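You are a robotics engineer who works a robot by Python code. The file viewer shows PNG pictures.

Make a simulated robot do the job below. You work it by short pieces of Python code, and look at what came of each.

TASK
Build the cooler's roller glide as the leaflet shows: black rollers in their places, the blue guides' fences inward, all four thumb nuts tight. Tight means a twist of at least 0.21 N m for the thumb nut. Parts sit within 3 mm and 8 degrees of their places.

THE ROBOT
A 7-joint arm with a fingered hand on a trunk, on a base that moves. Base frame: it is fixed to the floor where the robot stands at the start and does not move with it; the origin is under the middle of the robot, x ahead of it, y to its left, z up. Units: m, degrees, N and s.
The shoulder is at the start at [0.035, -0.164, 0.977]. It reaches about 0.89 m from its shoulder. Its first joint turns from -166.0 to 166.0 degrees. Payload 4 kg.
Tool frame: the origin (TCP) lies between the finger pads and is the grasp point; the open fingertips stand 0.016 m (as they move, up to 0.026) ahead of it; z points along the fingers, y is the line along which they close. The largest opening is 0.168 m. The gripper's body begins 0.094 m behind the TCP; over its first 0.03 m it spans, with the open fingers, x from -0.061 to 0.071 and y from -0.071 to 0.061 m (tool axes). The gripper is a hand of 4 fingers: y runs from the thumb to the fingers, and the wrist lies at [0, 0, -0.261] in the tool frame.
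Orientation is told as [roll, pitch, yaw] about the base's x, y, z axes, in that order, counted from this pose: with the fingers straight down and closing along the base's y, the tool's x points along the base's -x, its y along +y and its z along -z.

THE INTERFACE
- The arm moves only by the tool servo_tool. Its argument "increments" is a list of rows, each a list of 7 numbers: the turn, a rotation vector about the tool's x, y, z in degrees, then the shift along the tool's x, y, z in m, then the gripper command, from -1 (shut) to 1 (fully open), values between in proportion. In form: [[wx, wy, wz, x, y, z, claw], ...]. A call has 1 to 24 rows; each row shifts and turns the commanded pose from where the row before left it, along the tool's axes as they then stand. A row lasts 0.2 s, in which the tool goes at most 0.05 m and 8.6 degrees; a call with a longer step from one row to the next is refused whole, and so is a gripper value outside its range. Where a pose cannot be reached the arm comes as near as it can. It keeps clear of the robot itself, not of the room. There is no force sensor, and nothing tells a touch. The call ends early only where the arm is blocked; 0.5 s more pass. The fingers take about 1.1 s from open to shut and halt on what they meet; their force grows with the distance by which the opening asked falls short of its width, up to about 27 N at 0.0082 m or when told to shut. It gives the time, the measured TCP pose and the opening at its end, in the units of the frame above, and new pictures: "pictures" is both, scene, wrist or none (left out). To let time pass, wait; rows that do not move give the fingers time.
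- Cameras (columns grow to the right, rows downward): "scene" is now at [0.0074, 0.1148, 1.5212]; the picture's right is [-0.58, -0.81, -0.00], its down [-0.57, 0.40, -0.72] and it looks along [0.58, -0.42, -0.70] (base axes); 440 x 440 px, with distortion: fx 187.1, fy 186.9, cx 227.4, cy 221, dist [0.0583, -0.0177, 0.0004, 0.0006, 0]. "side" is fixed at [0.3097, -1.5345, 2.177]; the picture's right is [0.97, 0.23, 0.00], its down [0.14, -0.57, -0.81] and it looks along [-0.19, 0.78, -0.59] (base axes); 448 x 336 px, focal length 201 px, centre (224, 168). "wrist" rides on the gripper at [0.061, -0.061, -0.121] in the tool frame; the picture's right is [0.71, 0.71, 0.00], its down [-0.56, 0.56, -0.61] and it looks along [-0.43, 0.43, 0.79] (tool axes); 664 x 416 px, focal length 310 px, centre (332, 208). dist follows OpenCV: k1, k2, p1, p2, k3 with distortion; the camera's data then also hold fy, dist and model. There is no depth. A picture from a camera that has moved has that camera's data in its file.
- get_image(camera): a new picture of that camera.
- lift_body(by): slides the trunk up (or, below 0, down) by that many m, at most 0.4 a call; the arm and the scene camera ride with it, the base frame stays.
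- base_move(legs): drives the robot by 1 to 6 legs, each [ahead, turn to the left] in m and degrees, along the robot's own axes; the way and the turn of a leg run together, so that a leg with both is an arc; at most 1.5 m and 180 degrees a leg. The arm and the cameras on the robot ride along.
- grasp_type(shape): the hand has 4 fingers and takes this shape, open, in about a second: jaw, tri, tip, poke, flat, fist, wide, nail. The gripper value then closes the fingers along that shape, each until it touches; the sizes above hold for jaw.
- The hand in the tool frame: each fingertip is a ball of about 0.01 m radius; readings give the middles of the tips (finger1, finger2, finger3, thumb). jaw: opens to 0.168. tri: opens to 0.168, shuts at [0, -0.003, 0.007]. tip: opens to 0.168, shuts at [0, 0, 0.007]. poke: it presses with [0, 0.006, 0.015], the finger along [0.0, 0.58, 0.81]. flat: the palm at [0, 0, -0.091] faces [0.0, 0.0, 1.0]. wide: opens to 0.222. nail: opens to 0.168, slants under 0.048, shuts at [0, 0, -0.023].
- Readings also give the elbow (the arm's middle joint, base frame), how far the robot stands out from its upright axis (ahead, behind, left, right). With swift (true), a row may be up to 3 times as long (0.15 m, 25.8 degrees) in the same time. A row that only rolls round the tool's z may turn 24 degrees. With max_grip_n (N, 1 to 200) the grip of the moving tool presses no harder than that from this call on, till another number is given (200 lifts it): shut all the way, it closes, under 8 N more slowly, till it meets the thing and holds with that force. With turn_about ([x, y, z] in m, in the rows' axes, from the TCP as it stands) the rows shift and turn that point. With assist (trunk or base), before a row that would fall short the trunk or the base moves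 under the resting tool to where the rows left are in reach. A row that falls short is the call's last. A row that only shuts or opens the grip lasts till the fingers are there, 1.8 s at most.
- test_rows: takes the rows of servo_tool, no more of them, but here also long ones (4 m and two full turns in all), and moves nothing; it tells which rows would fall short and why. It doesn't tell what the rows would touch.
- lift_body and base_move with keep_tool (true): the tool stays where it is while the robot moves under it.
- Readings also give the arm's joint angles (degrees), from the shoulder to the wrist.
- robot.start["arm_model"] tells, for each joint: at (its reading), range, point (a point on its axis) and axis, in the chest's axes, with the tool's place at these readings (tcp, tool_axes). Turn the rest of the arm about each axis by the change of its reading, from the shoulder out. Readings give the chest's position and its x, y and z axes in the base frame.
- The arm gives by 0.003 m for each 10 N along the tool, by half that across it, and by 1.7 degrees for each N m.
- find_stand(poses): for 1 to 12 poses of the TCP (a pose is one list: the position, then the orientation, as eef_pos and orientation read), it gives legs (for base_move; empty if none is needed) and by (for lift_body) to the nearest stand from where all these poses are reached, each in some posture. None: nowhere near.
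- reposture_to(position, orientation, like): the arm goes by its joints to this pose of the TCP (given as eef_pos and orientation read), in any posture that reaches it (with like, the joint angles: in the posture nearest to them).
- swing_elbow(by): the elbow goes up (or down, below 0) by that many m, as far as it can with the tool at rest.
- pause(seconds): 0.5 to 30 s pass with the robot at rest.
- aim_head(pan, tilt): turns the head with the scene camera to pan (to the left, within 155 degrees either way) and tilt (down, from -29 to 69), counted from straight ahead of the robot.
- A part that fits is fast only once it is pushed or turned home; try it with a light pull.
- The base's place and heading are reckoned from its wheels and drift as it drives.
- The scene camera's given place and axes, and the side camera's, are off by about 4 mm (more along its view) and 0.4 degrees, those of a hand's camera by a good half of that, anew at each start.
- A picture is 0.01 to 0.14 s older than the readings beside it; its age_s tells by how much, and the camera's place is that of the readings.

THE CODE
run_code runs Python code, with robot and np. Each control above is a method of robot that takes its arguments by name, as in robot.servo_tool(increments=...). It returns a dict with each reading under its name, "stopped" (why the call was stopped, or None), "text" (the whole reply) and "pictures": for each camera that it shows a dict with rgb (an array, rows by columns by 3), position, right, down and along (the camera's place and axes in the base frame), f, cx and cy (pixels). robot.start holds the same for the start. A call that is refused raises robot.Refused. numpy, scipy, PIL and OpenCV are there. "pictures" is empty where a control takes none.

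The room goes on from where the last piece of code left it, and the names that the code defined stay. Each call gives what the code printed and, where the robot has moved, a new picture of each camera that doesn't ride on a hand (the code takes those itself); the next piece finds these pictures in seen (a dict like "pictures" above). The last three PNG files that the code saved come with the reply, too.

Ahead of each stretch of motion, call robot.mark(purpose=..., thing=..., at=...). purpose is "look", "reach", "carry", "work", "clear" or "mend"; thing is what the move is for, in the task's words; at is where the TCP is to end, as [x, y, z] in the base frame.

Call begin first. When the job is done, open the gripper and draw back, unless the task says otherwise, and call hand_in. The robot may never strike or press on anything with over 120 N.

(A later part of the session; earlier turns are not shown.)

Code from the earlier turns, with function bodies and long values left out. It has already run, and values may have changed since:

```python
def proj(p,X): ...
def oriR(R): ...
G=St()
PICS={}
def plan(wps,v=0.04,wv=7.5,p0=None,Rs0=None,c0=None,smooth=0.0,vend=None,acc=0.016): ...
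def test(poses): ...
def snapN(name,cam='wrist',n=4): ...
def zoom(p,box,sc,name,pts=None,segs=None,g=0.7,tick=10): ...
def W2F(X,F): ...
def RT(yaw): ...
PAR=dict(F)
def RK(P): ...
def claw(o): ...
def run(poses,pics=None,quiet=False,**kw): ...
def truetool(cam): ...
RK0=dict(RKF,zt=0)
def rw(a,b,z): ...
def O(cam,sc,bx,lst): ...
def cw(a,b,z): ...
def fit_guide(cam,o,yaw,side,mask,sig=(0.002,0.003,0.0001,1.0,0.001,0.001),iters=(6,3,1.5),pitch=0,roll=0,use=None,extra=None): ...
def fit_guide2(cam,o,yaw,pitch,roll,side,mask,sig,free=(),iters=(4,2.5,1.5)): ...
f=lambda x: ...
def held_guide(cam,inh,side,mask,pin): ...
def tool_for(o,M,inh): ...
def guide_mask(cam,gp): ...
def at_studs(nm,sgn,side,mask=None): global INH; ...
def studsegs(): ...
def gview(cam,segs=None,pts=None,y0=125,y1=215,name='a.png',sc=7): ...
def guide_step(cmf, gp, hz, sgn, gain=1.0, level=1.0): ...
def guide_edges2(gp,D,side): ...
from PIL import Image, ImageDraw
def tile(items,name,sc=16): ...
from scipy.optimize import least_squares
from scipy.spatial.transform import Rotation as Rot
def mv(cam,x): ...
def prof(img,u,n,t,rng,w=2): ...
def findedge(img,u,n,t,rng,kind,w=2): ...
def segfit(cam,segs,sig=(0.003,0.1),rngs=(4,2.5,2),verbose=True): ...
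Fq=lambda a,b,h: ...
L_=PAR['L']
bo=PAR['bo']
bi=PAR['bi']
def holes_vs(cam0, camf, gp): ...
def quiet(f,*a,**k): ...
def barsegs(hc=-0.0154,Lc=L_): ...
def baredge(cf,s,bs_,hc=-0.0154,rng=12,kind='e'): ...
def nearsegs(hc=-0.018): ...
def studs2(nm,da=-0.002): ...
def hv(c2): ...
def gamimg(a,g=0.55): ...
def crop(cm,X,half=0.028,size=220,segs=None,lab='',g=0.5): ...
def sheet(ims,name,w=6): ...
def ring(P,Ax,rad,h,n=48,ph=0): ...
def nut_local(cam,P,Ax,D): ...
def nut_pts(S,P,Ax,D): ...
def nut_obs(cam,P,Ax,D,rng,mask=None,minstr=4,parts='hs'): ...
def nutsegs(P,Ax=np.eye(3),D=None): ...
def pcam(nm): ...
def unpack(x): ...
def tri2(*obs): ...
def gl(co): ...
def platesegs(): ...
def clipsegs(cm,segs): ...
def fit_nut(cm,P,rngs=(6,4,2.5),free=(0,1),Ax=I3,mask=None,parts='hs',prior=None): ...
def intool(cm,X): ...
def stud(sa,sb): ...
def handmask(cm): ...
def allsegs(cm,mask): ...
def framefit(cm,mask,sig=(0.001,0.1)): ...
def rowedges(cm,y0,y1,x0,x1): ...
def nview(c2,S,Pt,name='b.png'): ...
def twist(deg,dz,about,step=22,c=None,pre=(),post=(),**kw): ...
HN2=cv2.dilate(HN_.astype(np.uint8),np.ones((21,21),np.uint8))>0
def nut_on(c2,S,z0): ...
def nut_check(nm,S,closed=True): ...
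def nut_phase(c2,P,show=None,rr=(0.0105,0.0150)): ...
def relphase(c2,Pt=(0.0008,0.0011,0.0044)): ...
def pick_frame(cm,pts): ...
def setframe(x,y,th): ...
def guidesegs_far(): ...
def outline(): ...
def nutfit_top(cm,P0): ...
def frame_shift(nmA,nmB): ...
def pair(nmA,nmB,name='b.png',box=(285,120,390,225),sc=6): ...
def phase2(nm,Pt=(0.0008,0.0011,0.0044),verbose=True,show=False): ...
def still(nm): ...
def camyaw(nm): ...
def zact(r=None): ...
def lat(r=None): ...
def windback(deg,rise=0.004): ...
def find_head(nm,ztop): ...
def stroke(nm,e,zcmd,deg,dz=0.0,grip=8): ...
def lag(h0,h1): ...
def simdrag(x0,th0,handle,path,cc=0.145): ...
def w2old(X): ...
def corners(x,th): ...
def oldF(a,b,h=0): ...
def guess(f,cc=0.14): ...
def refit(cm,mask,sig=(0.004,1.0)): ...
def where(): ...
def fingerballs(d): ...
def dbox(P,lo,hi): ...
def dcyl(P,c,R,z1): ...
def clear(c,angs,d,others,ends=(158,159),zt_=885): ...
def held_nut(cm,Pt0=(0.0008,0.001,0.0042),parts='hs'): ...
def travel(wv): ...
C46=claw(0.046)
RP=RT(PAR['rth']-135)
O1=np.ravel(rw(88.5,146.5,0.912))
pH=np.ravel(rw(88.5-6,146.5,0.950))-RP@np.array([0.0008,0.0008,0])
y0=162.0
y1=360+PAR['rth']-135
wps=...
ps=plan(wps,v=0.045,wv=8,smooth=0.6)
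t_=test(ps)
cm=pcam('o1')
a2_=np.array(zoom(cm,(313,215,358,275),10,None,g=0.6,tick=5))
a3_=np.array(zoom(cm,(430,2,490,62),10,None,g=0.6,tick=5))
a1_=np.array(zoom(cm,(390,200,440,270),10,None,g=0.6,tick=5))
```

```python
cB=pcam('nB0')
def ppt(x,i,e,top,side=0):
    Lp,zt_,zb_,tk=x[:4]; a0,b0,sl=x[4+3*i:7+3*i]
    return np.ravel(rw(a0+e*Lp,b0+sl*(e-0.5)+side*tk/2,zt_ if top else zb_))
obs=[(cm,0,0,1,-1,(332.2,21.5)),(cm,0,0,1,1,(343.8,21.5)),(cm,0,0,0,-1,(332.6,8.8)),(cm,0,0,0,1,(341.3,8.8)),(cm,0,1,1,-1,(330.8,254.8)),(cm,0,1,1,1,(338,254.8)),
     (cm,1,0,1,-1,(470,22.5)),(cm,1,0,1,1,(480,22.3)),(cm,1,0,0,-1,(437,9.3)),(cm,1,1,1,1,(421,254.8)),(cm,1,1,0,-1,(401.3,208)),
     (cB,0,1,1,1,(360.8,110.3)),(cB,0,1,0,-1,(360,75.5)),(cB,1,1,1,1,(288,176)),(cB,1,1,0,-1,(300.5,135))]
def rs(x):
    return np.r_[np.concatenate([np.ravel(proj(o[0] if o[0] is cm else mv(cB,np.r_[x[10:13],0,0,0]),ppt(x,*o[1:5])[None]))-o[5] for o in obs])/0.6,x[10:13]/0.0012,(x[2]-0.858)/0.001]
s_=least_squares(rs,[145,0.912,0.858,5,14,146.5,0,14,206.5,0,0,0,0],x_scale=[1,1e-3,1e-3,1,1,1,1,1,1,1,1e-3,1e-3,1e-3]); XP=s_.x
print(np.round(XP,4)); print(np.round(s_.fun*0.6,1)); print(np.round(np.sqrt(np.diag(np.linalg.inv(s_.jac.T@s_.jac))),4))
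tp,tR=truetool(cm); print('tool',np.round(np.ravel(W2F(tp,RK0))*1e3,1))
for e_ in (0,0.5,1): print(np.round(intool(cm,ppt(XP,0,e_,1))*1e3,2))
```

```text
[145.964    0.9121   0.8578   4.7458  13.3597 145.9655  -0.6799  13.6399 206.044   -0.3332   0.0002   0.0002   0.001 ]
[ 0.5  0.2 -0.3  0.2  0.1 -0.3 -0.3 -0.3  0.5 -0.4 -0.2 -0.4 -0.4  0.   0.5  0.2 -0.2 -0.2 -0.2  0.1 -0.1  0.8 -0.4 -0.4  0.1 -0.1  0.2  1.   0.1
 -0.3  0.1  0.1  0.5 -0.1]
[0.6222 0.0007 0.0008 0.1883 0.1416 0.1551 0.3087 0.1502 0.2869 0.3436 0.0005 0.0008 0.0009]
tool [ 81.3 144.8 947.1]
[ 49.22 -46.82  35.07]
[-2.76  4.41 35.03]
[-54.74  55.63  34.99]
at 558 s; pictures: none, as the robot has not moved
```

```python
C36=claw(0.036)
pG=G.p+[0,0,-0.041]
ps=plan([(pG,G.R,C36)],v=0.016,acc=0.010)
run(ps)
snapN('o2'); cm=pcam('o2'); tp,tR=truetool(cm)
for e_ in (0,0.5,1): print(np.round(intool(cm,ppt(XP,0,e_,1))*1e3,2))
def ptop(x,i): return [np.array([ppt(x,i,0,1,-1),ppt(x,i,1,1,-1),ppt(x,i,1,1,1),ppt(x,i,0,1,1),ppt(x,i,0,1,-1),ppt(x,i,0,0,-1),ppt(x,i,0,0,1),ppt(x,i,0,1,1)])]
zoom(cm,(200,0,550,340),3,'a.png',segs=ptop(XP,0)+ptop(XP,1),g=0.6,tick=20)
```

```text
t 558.9 pos [0.5713, -0.417, 0.9046] open 0.0369 err mm [-0.2  0.1 -4.4] fk [-0.2  1.1 -3.6] deg [0.03 0.1  0.16] J [49.1, -64.5, 24.6, 95.0, 0.0, 60.5, 41.8] ch [0.1192, -0.0813, 1.053]  
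[ 49.89 -47.84  -6.77]
[-2.04  3.44 -6.71]
[-53.97  54.72  -6.65]
at 559 s; pictures: scene, side, a.png
```

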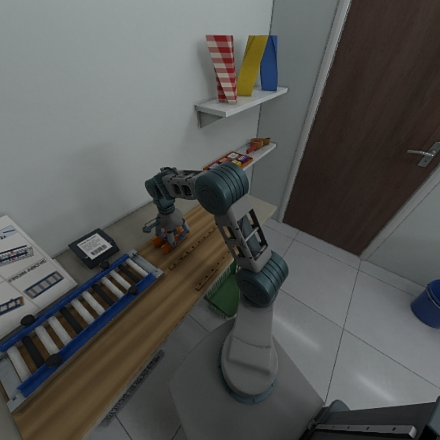

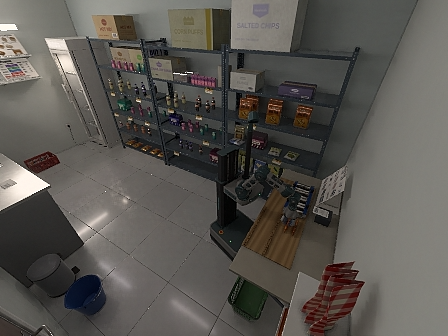

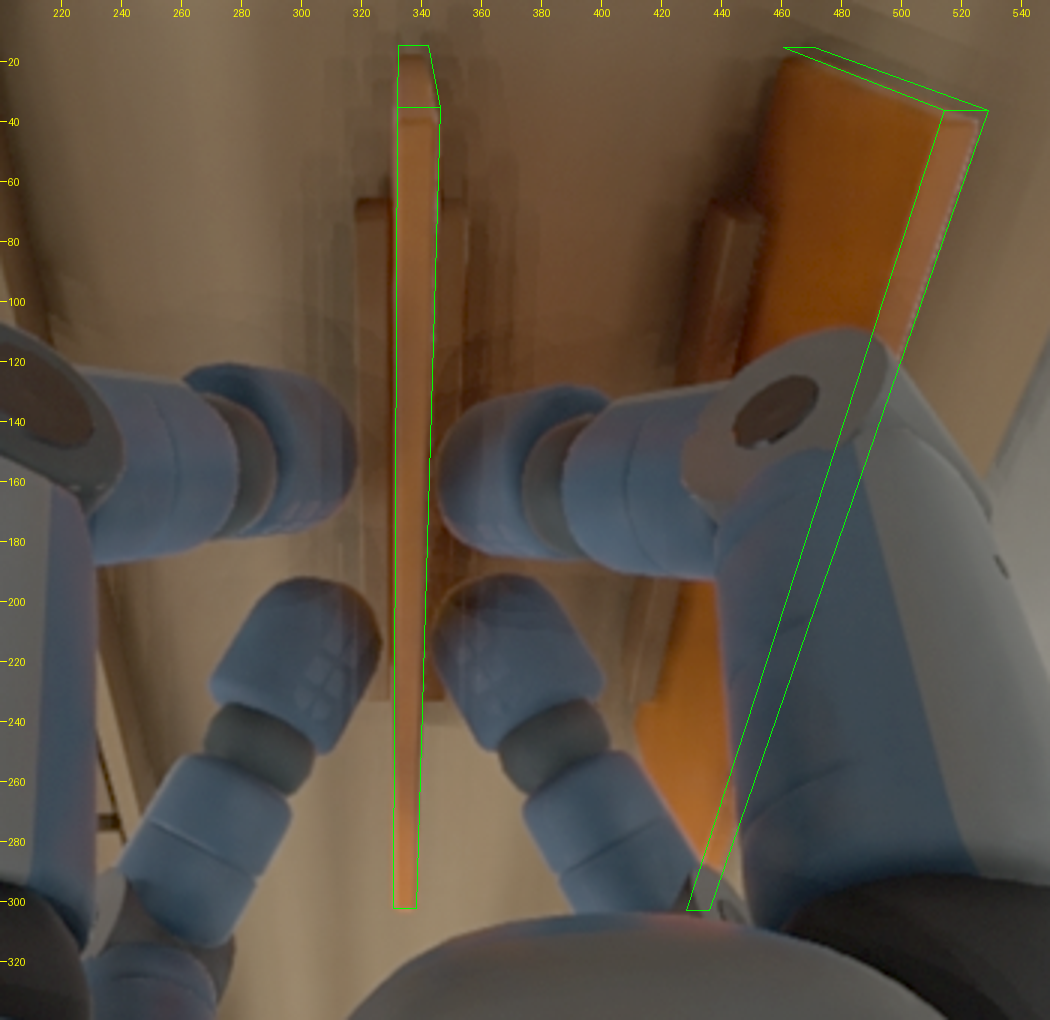

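```python
print(G.last['fingertips'])
r=run([(G.p,G.R,-1)],max_grip_n=20); print(r['fingertips'])
snapN('o3'); cm=pcam('o3')
zoom(cm,(200,0,550,340),3,'a.png',segs=ptop(XP,0),g=0.6,tick=20)
```

```text
[[0.0206, -0.0011, 0.0036], [-0.0002, 0.0205, 0.0041], [-0.0203, 0.0009, 0.0042], [-0.0005, -0.0266, 0.0053]]
t 560.5 pos [0.5709, -0.4172, 0.9045] open 0.0094 err mm [-0.6 -0.1 -4.5] fk [ 0.1  1.  -3.6] deg [-0.    0.01  0.16] J [49.1, -64.5, 24.6, 95.0, 0.0, 60.4, 41.8] ch [0.1191, -0.0813, 1.053]  
[[0.0123, 0.0, 0.0058], [0.0003, 0.0117, 0.0063], [-0.013, 0.0006, 0.0064], [-0.0001, -0.013, 0.0065]]
at 560 s; pictures: scene, side, a.png
```

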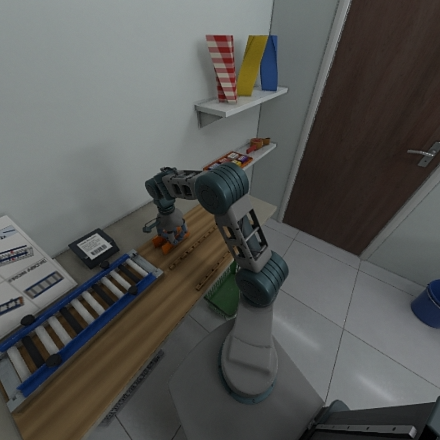

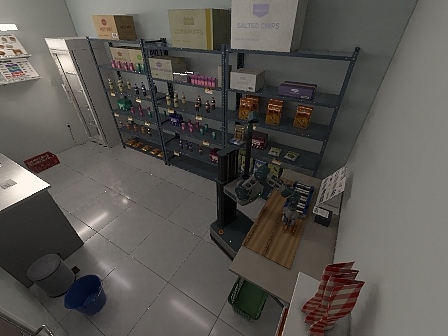

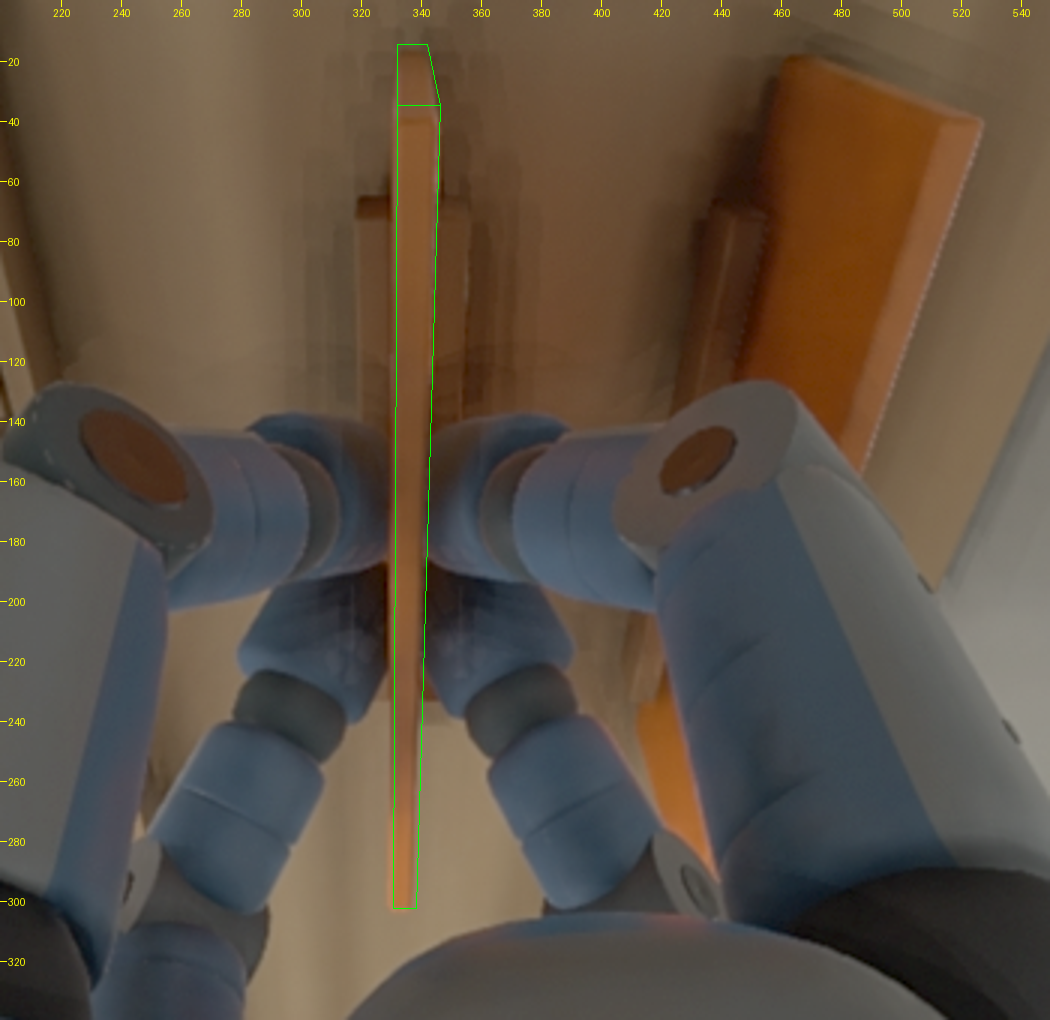

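```python
def slotsegs(s,w=0.0065,ac=0.208,bs=0.0734):
    out=[]
    for t in(-1,1):
        out.append(np.array([Fq(s*L_,t*bo,0),Fq(s*L_,t*bi,0),Fq(s*(ac+w/2),t*bi,0),Fq(s*(ac+w/2),t*bs,0),Fq(s*(ac-w/2),t*bs,0),Fq(s*(ac-w/2),t*bi,0),Fq(s*0.19,t*bi,0)]))
        out.append(np.array([Fq(s*L_,t*bo,0),Fq(s*0.19,t*bo,0)]))
    return out
ims=[]
for nm in ['v1','v3b','v5b','v7b','v8']:
    c_=pcam(nm); ims.append(crop(c_,Fq(-0.208,-0.072,0),half=0.028,size=440,lab=nm,g=0.7))
for nm in ['v1','v3b','v5b']:
    c_=pcam(nm); ims.append(crop(c_,Fq(-0.208,-0.072,0),half=0.028,size=440,lab=nm,g=0.7,segs=slotsegs(-1)))
sheet(ims[:3]+ims[5:],'a.png',w=3)
# which stored pictures see an end slot best?
res=[]
for nm in PICS:
    try: c_=pcam(nm)
    except Exception as ex: continue
    if c_['rgb'].shape[1]!=664: continue
    for s in(-1,1):
        for t in(-1,1):
            X=Fq(s*0.208,t*0.069,0); d=(X-c_['position'])@c_['along']
            if d<0.05: continue
            u=np.ravel(proj(c_,X[None]))
            if 10<u[0]<654 and 10<u[1]<300 and not HN2[int(u[1]),int(u[0])]: res.append((round(float(np.linalg.norm(X-c_['position'])),3),nm,s,t,u.round()))
for x in sorted(res,key=lambda x:x[0])[:40]: print(x)
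```

```text
(0.139, 'hs', 1, -1, array([249.,  63.]))
(0.144, 'rel', 1, -1, array([248.,  62.]))
(0.149, 'h3', -1, -1, array([498.,  45.]))
(0.149, 'h', 1, -1, array([256.,  51.]))
(0.155, 'h2', -1, -1, array([489.,  39.]))
(0.169, 'h1', -1, -1, array([470.,  34.]))
(0.177, 's19', 1, 1, array([193.,  40.]))
(0.178, 'd2', -1, 1, array([168.,  41.]))
(0.182, 's13', 1, 1, array([511.,  50.]))
(0.183, 's11', 1, 1, array([506.,  51.]))
(0.183, 's18', 1, 1, array([495.,  63.]))
(0.183, 'v2b', -1, -1, array([164.,  63.]))
(0.183, 'v3b', -1, -1, array([164.,  62.]))
(0.184, 's7', 1, 1, array([503.,  50.]))
(0.184, 's9', 1, 1, array([505.,  52.]))
(0.184, 'v1', -1, -1, array([169.,  59.]))
(0.184, 'v4b', -1, -1, array([164.,  62.]))
(0.184, 'v5b', -1, -1, array([164.,  59.]))
(0.185, 't8', -1, 1, array([157.,  79.]))
(0.186, 's4', 1, 1, array([500.,  52.]))
(0.186, 's20', 1, 1, array([177.,  83.]))
(0.187, 's3', 1, 1, array([500.,  51.]))
(0.188, 't9', -1, 1, array([158.,  86.]))
(0.19, 's17', 1, 1, array([488.,  65.]))
(0.191, 's2', 1, 1, array([497.,  49.]))
(0.195, 'u3', 1, -1, array([476.,  96.]))
(0.201, 'u2', 1, -1, array([469.,  92.]))
(0.206, 'd1', -1, -1, array([43., 33.]))
(0.209, 's1', 1, 1, array([481.,  41.]))
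(0.21, 'u1', 1, -1, array([461.,  89.]))
(0.219, 't3a', -1, 1, array([72., 79.]))
(0.219, 't4a', -1, 1, array([67., 75.]))
(0.22, 't5a', -1, 1, array([64., 76.]))
(0.22, 't6a', -1, 1, array([67., 77.]))
(0.221, 't5', -1, 1, array([69., 81.]))
(0.223, 't3', -1, 1, array([73., 79.]))
(0.224, 't6b', -1, -1, array([100., 146.]))
(0.226, 't2', -1, 1, array([73., 79.]))
(0.235, 't1', -1, 1, array([90., 67.]))
(0.235, 't6', -1, -1, array([127., 192.]))
at 560 s; pictures: a.png
```

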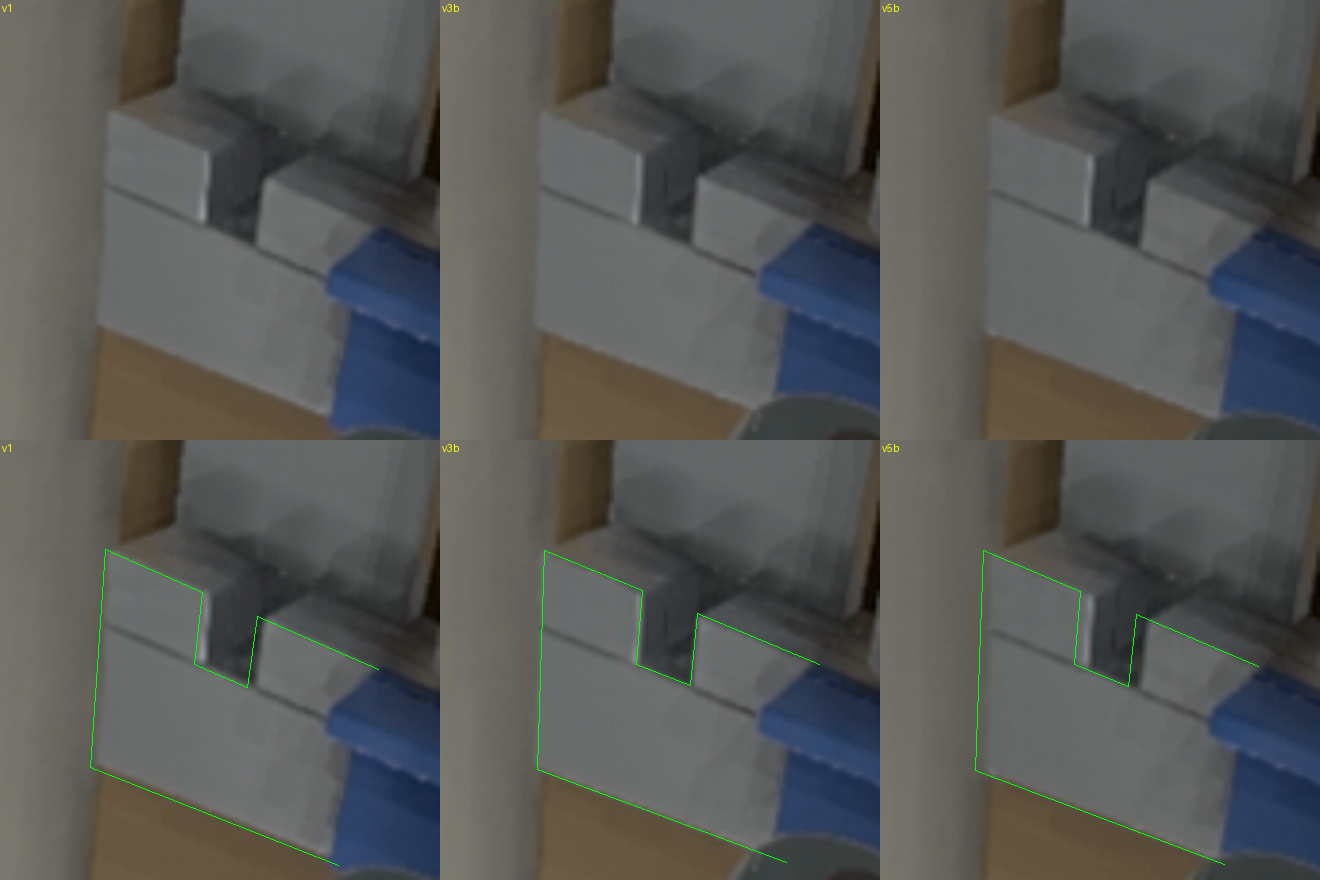

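```python
LP,HP,TP=0.1455,0.054,0.0049
E0=np.array([[-1,1,0],[1,1,0],[0,0,-np.sqrt(2)]]).T/np.sqrt(2)   # plate axes (length, across, up) in the tool
def inhand(x):  # x: along, across, z of the top edge's middle in tool; rotations about plate axes
    E=E0@Rot.from_rotvec(x[3:6]).as_matrix(); return E0[:,0]*x[0]+E0[:,1]*x[1]+np.array([0,0,x[2]]),E
def platew(cm,x):
    tp,tR=truetool(cm); o,E=inhand(x); return tp+tR@o,tR@E
def PPt(o,E,l,w,h): return o+E@np.array([l*LP/2,w*TP/2,-h*HP])
def psegs(o,E): 
    f=lambda *a:PPt(o,E,*a)
    return [np.array([f(-1,-1,0),f(1,-1,0),f(1,1,0),f(-1,1,0),f(-1,-1,0),f(-1,-1,1),f(-1,1,1),f(-1,1,0)])]
def orange(img):
    img=np.asarray(img,float)+4; return np.log(img[...,0]/np.sqrt(img[...,1]*img[...,2]))
def fit_plate(cm,x0,sig=(0.003,0.002,0.0007,0.03,0.003,0.02),verbose=True,near=True):
    im=np.repeat(orange(cm['rgb'])[...,None]*100,3,2); img=np.asarray(cm['rgb'],float); x=np.array(x0,float)
    items=[((l,w,0),(l+0.01,w,0),'o',1) for l in np.r_[np.arange(-0.96,-0.35,0.06),np.arange(0.62,0.97,0.05)] for w in(-1,1)]
    items+=[((1,0,0),(1,0.1,0),'o',3)]
    if near: items+=[((-1,w,h),(-1,w,h+0.01),'o',0.7) for h in (0.3,0.5,0.7,0.85) for w in(-1,1)]+[((-1,0,1),(-1,0.1,1),'o',3)]
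    items+=[((-1,0,0),(-1,0.1,0),'e',2)]
    for rng in (5,2.5,2):
        o,E=platew(cm,x); ob=[]
        for A,B,k,wt in items:
            u=np.ravel(proj(cm,PPt(o,E,*A)[None])); t=np.ravel(proj(cm,PPt(o,E,*B)[None]))-u; t/=np.linalg.norm(t); n=np.array([-t[1],t[0]])
            if not 3<u[1]<410: continue
            e=findedge(im if k=='o' else img,u,n,t,min(rng,3.2) if A[1]!=0 else rng,'e',w=2)
            if e is not None and e[1]>1: ob.append((A,u+e[0]*n,n,wt))
        def rs(x):
            o,E=platew(cm,x); X=np.array([PPt(o,E,*q[0]) for q in ob])
            return np.r_[((proj(cm,X)-np.array([q[1] for q in ob]))*np.array([q[2] for q in ob])).sum(1)*np.array([q[3] for q in ob])/0.7,(x-x0)/np.array(sig)]
        s_=least_squares(rs,x,loss='soft_l1',x_scale=[1e-3]*3+[0.01]*3); x=s_.x
    if verbose: print('  plate in hand: along,across,top z',np.round(x[:3]*1e3,2),'roll,pitch,yaw',np.round(np.degrees(x[3:]),2),'n',len(ob),'ends',[(q[0],round(float(f)*0.7/q[3],2)) for q,f in zip(ob,s_.fun) if q[0][1]==0],'mad',round(float(np.median(np.abs(s_.fun)))*0.7,2))
    return x
XI=fit_plate(cm,np.array([0.0052,0.001,-0.0067,0,0,0]))
zoom(cm,(290,0,390,320),4,'a.png',segs=psegs(*platew(cm,XI)),g=0.6,tick=20)
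setframe(PAR['x']+0.0005,PAR['y']-0.0008,PAR['th'])
def faxes():
    a=Fq(1,0,0)-Fq(0,0,0); b=Fq(0,1,0)-Fq(0,0,0); return np.c_[b,-a,[0,0,1.]]
def toolfor(x,a,bnear,hnear,tilt):
    """tool pose that puts the plate's near bottom corner at (a,bnear,hnear), far end raised by tilt degrees"""
    Ew=faxes()@Rot.from_rotvec([0,-np.radians(tilt),0]).as_matrix(); o,E=inhand(x); R=Ew@E.T
    return Fq(a,bnear,hnear)-R@PPt(o,E,-1,0,1),R
def corners_f(cm,x):
    o,E=platew(cm,x); q=[np.ravel(W2F(PPt(o,E,l,0,1),PAR)) for l in(-1,1)]
    print('  bottom corners (a,b,z) near',np.round(q[0]*1e3,2),'far',np.round(q[1]*1e3,2)); return q
pA,RA=toolfor(XI,-0.208,-0.0705,0.012,3); print(pA,oriR(RA))
ya=oriR(G.R)[2]; yb=oriR(RA)[2]
wps=[(G.p+[0,0,0.03],G.R,-1),(np.r_[G.p[:2]+[0.002,0.008],0.982],G.R,-1),(np.r_[G.p[:2]+[0.02,0.07],0.988],RT(ya+12),-1),(np.r_[pA[:2]-[0.016,0.06],0.988],RT(yb-3),-1),(pA+[0,0,0.018],RA,-1),(pA,RA,-1)]
ps=plan(wps,v=0.042,wv=7.8,smooth=0.5,acc=0.012)
for p_,R_,c_ in ps: print(np.round(p_,3),np.round(oriR(R_),1),np.round(np.ravel(W2F(p_,PAR))[:2],3))
t_=test(ps)
```

```text
plate in hand: along,across,top z [ 4.99  0.14 -7.3 ] roll,pitch,yaw [ 0.35  1.04 -0.32] n 41 ends [((1, 0, 0), -0.01), ((-1, 0, 1), 0.14), ((-1, 0, 0), -0.19)] mad 0.53
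[0.736  0.1169 0.9473] [  2.5945  -3.1166 -60.3897]
[ 0.572 -0.417  0.921] [   0.     0.  -151.4] [ 0.351 -0.02 ]
[ 0.572 -0.416  0.945] [   0.     0.  -151.4] [ 0.349 -0.02 ]
[ 0.574 -0.406  0.976] [   0.     0.  -150.5] [ 0.339 -0.02 ]
[ 0.585 -0.371  0.986] [   0.    0. -144.] [ 0.303 -0.019]
[ 0.597 -0.331  0.988] [   0.     0.  -136.3] [ 0.261 -0.019]
[ 0.609 -0.291  0.988] [   0.     0.  -128.8] [ 0.219 -0.017]
[ 0.622 -0.251  0.988] [   0.     0.  -121.3] [ 0.177 -0.016]
[ 0.635 -0.211  0.988] [   0.     0.  -113.8] [ 0.135 -0.014]
[ 0.648 -0.171  0.988] [   0.     0.  -106.3] [ 0.093 -0.013]
[ 0.66  -0.131  0.988] [  0.    0.  -98.8] [ 0.052 -0.011]
[ 0.673 -0.091  0.988] [  0.    0.  -91.2] [ 0.01 -0.01]
[ 0.686 -0.051  0.988] [  0.    0.  -83.7] [-0.032 -0.008]
[ 0.698 -0.011  0.988] [  0.    0.  -76.2] [-0.074 -0.007]
[0.711 0.029 0.988] [  0.    0.  -68.7] [-0.116 -0.005]
[0.723 0.068 0.983] [  0.5  -0.6 -63. ] [-0.157 -0.005]
[0.732 0.1   0.971] [  1.9  -2.2 -61.2] [-0.191 -0.005]
[0.735 0.114 0.958] [  2.5  -3.  -60.5] [-0.205 -0.005]
[0.736 0.117 0.947] [  2.6  -3.1 -60.4] [-0.208 -0.005]
every row is in reach
fingertips at the last pose, as now bent (base frame): [[0.731, 0.128, 0.938], [0.748, 0.122, 0.939], [0.744, 0.105, 0.939], [0.726, 0.11, 0.938]]
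at 560 s; pictures: scene, side, a.png
```

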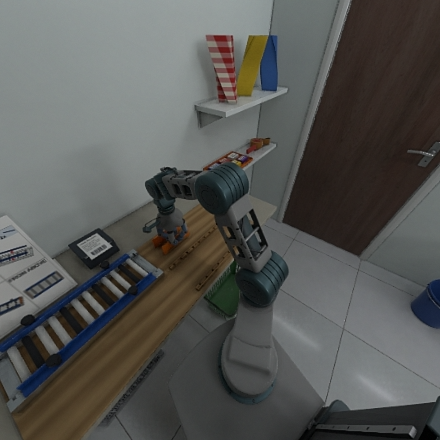

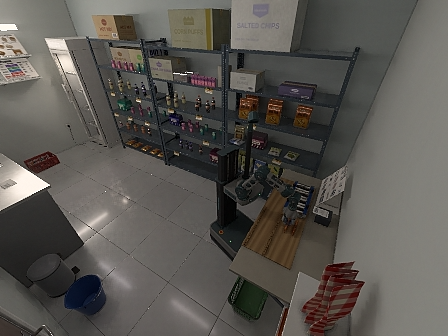

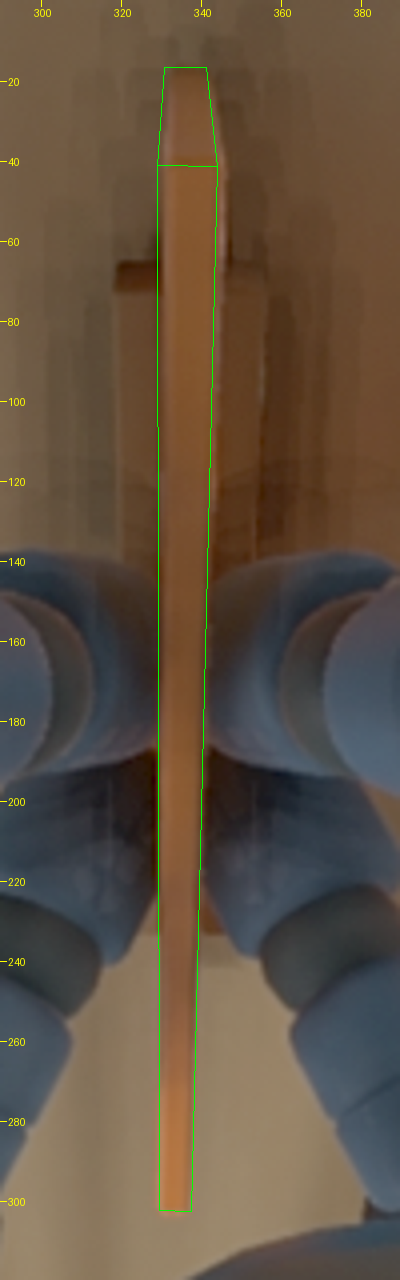

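```python
XI=np.array([0.005,0.0007,-0.0068,0,0,-0.004])
pA,RA=toolfor(XI,-0.208,-0.0705,0.013,3); yb=oriR(RA)[2]
wps=[(G.p+[0,0,0.03],G.R,-1),(np.r_[G.p[:2]+[0.002,0.008],0.982],G.R,-1),(np.r_[G.p[:2]+[0.02,0.07],0.988],RT(ya+12),-1),(np.r_[pA[:2]-[0.016,0.06],0.988],RT(yb-3),-1),(pA+[0,0,0.018],RA,-1),(pA,RA,-1)]
ps=plan(wps,v=0.042,wv=7.8,smooth=0.5,acc=0.010)
t_=test(ps); assert 'every row' in t_['text']
robot.mark(purpose='carry',thing='orange end stop',at=[float(v) for v in toolfor(XI,-0.208,-0.0728,-0.018,0)[0]])
run(ps,max_grip_n=20); print(G.last['fingertips'])
snapN('o4',n=6); cm=pcam('o4')
zoom(cm,(0,0,664,416),2,'a.png',segs=clipsegs(cm,outline()+slotsegs(-1)),g=0.6,tick=50)
A_=np.array(zoom(cm,(280,0,400,120),6,None,g=0.6,tick=10)); B_=np.array(zoom(cm,(280,190,400,310),6,None,g=0.6,tick=10))
Image.fromarray(np.concatenate([A_,B_],1)).save('b.png')
```

```text
every row is in reach
fingertips at the last pose, as now bent (base frame): [[0.73, 0.127, 0.939], [0.747, 0.122, 0.94], [0.743, 0.105, 0.94], [0.725, 0.109, 0.939]]
t 564.8 pos [0.7372, 0.1166, 0.9445] open 0.0105 err mm [ 1.5  0.2 -4.4] fk [ 1.   1.8 -5.2] deg [ 0.02  0.17 -0.31] J [-14.4, -58.6, 44.7, 54.4, 12.2, 79.0, -3.1] ch [0.1192, -0.0811, 1.0528]  
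[[0.0119, 0.0003, 0.0046], [0.0003, 0.0117, 0.0063], [-0.013, 0.0006, 0.0064], [0.0004, -0.0127, 0.0049]]
at 565 s; pictures: scene, side, a.png, b.png
```

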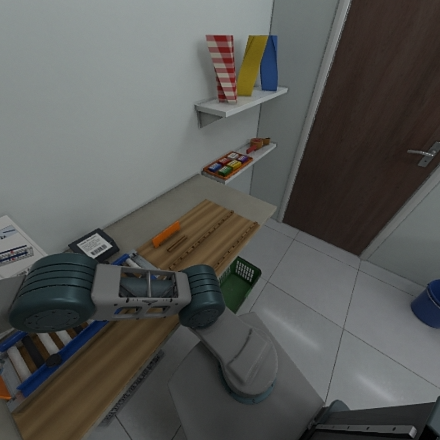

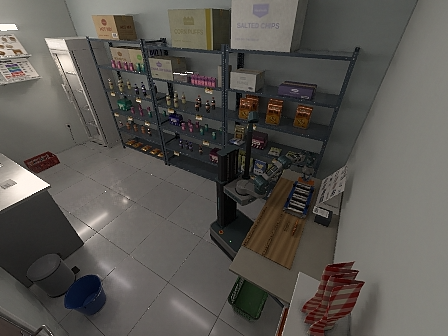

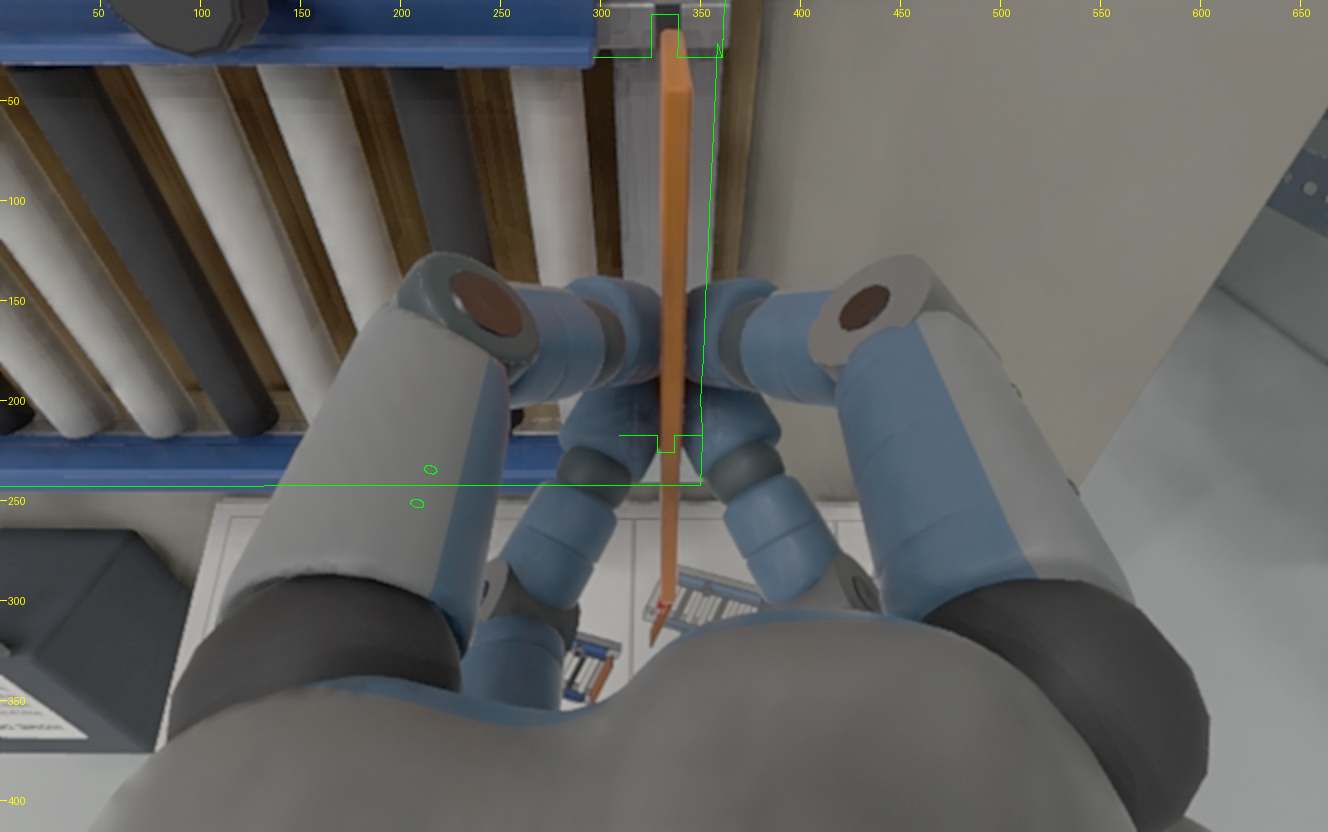

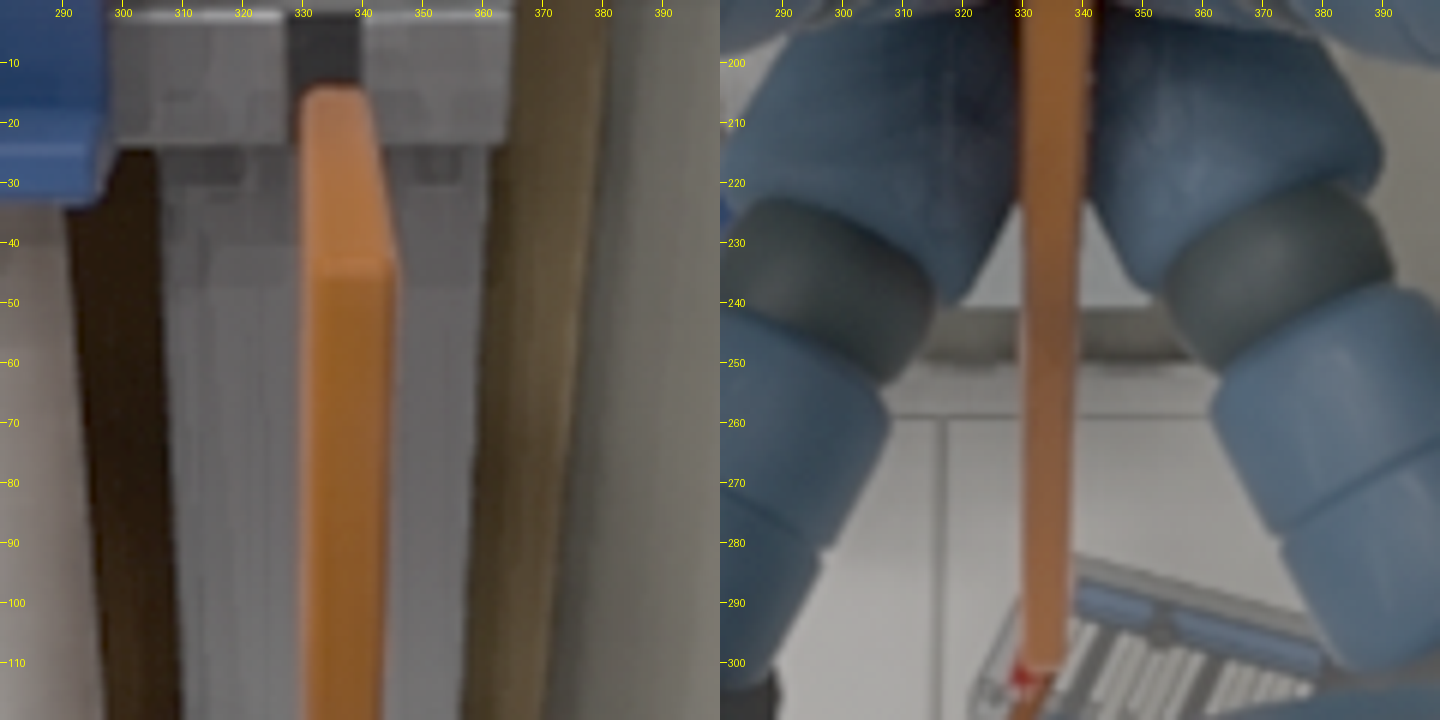

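```python
def endsegs(s,cm,cross=0.030):
    S=[]; ac=0.208; w=0.0065
    def add(A,B,n,wt=1,k='e'): S.append((A,B,n,k,wt))
    add(Fq(s*0.1935,-bi,0),Fq(s*0.2025,-bi,0),3); add(Fq(s*0.2135,-bi,0),Fq(s*0.2205,-bi,0),3)
    add(Fq(s*L_,-0.0660,0),Fq(s*L_,-0.0720,0),3)
    add(Fq(s*L_,-0.052,-0.018),Fq(s*L_,-0.002,-0.018),8)
    add(Fq(s*(L_-cross),-0.052,-0.018),Fq(s*(L_-cross),-0.002,-0.018),8)
    add(Fq(s*0.197,bo,0),Fq(s*0.202,bo,0),2); add(Fq(s*0.214,bo,0),Fq(s*0.219,bo,0),2)
    return S
def segsof(S): return [np.array([q[0],q[1]]) for q in S]
S_=endsegs(-1,cm)
c2,Xs,U=segfit(cm,S_,sig=(0.003,0.25),rngs=(7,3,2))
print('cam shift in frame',np.round((np.ravel(W2F(c2['position'],PAR))-np.ravel(W2F(cm['position'],PAR)))*1e3,2))
XI2=fit_plate(cm,np.array([0.005,0.0007,-0.0068,0,0.04,-0.004]),sig=(0.003,0.002,0.0007,0.03,0.05,0.02))
A_=np.array(zoom(c2,(280,0,400,120),6,None,g=0.6,tick=10,segs=slotsegs(-1)+segsof(S_)+psegs(*platew(c2,XI2)))); B_=np.array(zoom(c2,(280,190,400,310),6,None,g=0.6,tick=10,segs=slotsegs(-1)+segsof(S_)+psegs(*platew(c2,XI2))))
Image.fromarray(np.concatenate([A_,B_],1)).save('b.png')
corners_f(c2,XI2)
```

```text
segfit d mm [ 1.3  -1.66 -0.79] deg [-0.05 -0.19  0.03]  res [(np.int64(0), 3, -0.03), (np.int64(1), 3, 0.01), (np.int64(2), 3, 0.03), (np.int64(3), 8, 0.13), (np.int64(4), 8, -0.12), (np.int64(5), 2, 0.06), (np.int64(6), 2, 0.09)]
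cam shift in frame [ 1.25  1.7  -0.79]
  plate in hand: along,across,top z [ 5.29  0.45 -8.59] roll,pitch,yaw [-1.2   3.65 -0.45] n 46 ends [((1, 0, 0), -0.1), ((-1, 0, 1), 0.07), ((-1, 0, 0), -0.09)] mad 0.57
  bottom corners (a,b,z) near [-207.62  -71.08   14.11] far [-206.27   74.4    12.6 ]
at 565 s; pictures: b.png
```

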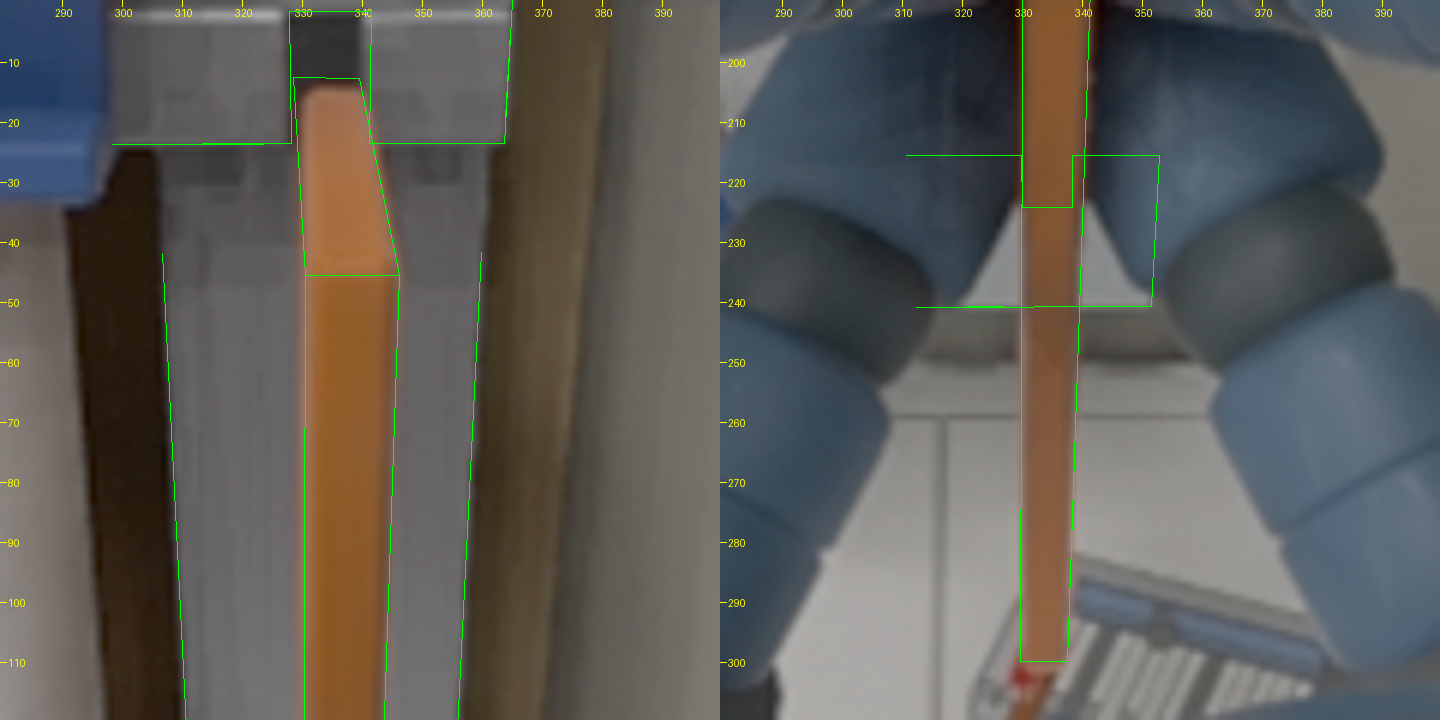

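```python
LP=0.1458; AC=0.2075; SW=0.0061
def fit_plate(cm,x0,sig=(0.003,0.002,0.001,0.03,0.05,0.02),verbose=True,lr=(-0.96,-0.35)):
    img=np.asarray(cm['rgb'],float); x=np.array(x0,float)
    items=[((l,w,0.008),(l+0.01,w,0.008),0.7) for l in np.r_[np.arange(lr[0],lr[1],0.06),np.arange(0.55,0.97,0.05)] for w in(-1,1)]
    items+=[((0.991,0,0),(0.991,0.1,0),3),((-1,0,0.985),(-1,0.1,0.985),3),((-0.988,0,0),(-0.988,0.1,0),3)]
    items+=[((-0.995,w,h),(-0.995,w,h+0.01),0.7) for h in (0.2,0.3,0.4,0.5,0.6,0.7,0.8,0.88) for w in(-1,1)]
    for rng in (3,2,1.8):
        o,E=platew(cm,x); ob=[]
        for A,B,wt in items:
            u=np.ravel(proj(cm,PPt(o,E,*A)[None])); t=np.ravel(proj(cm,PPt(o,E,*B)[None]))-u; t/=np.linalg.norm(t); n=np.array([-t[1],t[0]])
            if not 3<u[1]<410: continue
            e=findedge(img,u,n,t,rng,'e',w=2)
            if e is not None and e[1]>1: ob.append((A,u+e[0]*n,n,wt))
        def rs(x):
            o,E=platew(cm,x); X=np.array([PPt(o,E,*q[0]) for q in ob])
            return np.r_[((proj(cm,X)-np.array([q[1] for q in ob]))*np.array([q[2] for q in ob])).sum(1)*np.array([q[3] for q in ob])/0.7,(x-x0)/np.array(sig)]
        s_=least_squares(rs,x,loss='soft_l1',x_scale=[1e-3]*3+[0.01]*3); x=s_.x
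    if verbose: print('  plate in hand: along,across,top z',np.round(x[:3]*1e3,2),'roll,pitch,yaw',np.round(np.degrees(x[3:]),2),'n',len(ob),'ends',[(round(float(q[1][1]),2),round(float(f)*0.7/q[3],2)) for q,f in zip(ob,s_.fun) if q[0][1]==0],'mad',round(float(np.median(np.abs(s_.fun)))*0.7,2))
    return x
def endsegs(s,cm,cross=0.0295,slot=True):
    S=[]
    def add(A,B,n,wt=1,k='e'): S.append((A,B,n,k,wt))
    add(Fq(s*0.1935,-bi,0),Fq(s*0.2015,-bi,0),3); add(Fq(s*0.2135,-bi,0),Fq(s*0.2205,-bi,0),3)
    add(Fq(s*L_,-0.0660,0),Fq(s*L_,-0.0720,0),3)
    add(Fq(s*L_,-0.052,-0.018),Fq(s*L_,-0.002,-0.018),8)
    add(Fq(s*(L_-cross),-0.052,-0.018),Fq(s*(L_-cross),-0.002,-0.018),8)
    add(Fq(s*0.197,bo,0),Fq(s*0.202,bo,0),2); add(Fq(s*0.214,bo,0),Fq(s*0.219,bo,0),2)
    if slot:
        for w in(-1,1): add(Fq(s*(AC+w*SW/2),-0.0722,0),Fq(s*(AC+w*SW/2),-0.0708,0),2)
    return S
def look(nm,s,x0,slot=True,n=6,**kw):
    if nm not in PICS: snapN(nm,n=n)
    cm=pcam(nm); S_=endsegs(s,cm,slot=slot)
    c2,Xs,U=segfit(cm,S_,sig=(0.003,0.2),rngs=(7,3,2),verbose=False)
    print('  cam shift in frame',np.round((np.ravel(W2F(c2['position'],PAR))-np.ravel(W2F(cm['position'],PAR)))*1e3,2),'n',len(Xs),'res',np.round(np.abs(proj(c2,Xs)-U).max(),2))
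    x=fit_plate(c2,x0,**kw); q=corners_f(c2,x)
    sg=slotsegs(s,SW,AC)+segsof(S_)+psegs(*platew(c2,x))
    A_=np.array(zoom(c2,(295,0,375,64),8,None,g=0.6,tick=10)); B_=np.array(zoom(c2,(295,0,375,64),8,None,g=0.6,tick=10,segs=sg))
    C_=np.array(zoom(c2,(295,215,375,310),8,None,g=0.6,tick=10)); D_=np.array(zoom(c2,(295,215,375,310),8,None,g=0.6,tick=10,segs=sg))
    Image.fromarray(np.concatenate([np.concatenate([A_,B_],1),np.concatenate([C_,D_],1)],0)).save('b.png')
    return c2,x,q
x3=fit_plate(pcam('o3'),np.array([0.005,0.0007,-0.0068,0,0,-0.004]),sig=(0.003,0.002,0.001,0.03,0.05,0.02))
c2,XI2,q=look('o4',-1,np.array([0.0052,0.0007,-0.0078,0,0.05,-0.004]))
```

```text
plate in hand: along,across,top z [ 4.3   0.24 -8.14] roll,pitch,yaw [ 0.17  0.4  -0.71] n 58 ends [(303.57, -0.03), (16.14, 0.03), (41.24, -0.0)] mad 0.15
  cam shift in frame [ 1.58  0.36 -3.13] n 33 res 0.57
  plate in hand: along,across,top z [ 4.97  0.36 -8.73] roll,pitch,yaw [-0.5   2.31 -0.47] n 59 ends [(301.66, -0.03), (14.29, 0.01), (45.55, -0.01)] mad 0.13
  bottom corners (a,b,z) near [-208.32  -70.02   10.44] far [-207.02   75.74   13.78]
at 565 s; pictures: b.png
```

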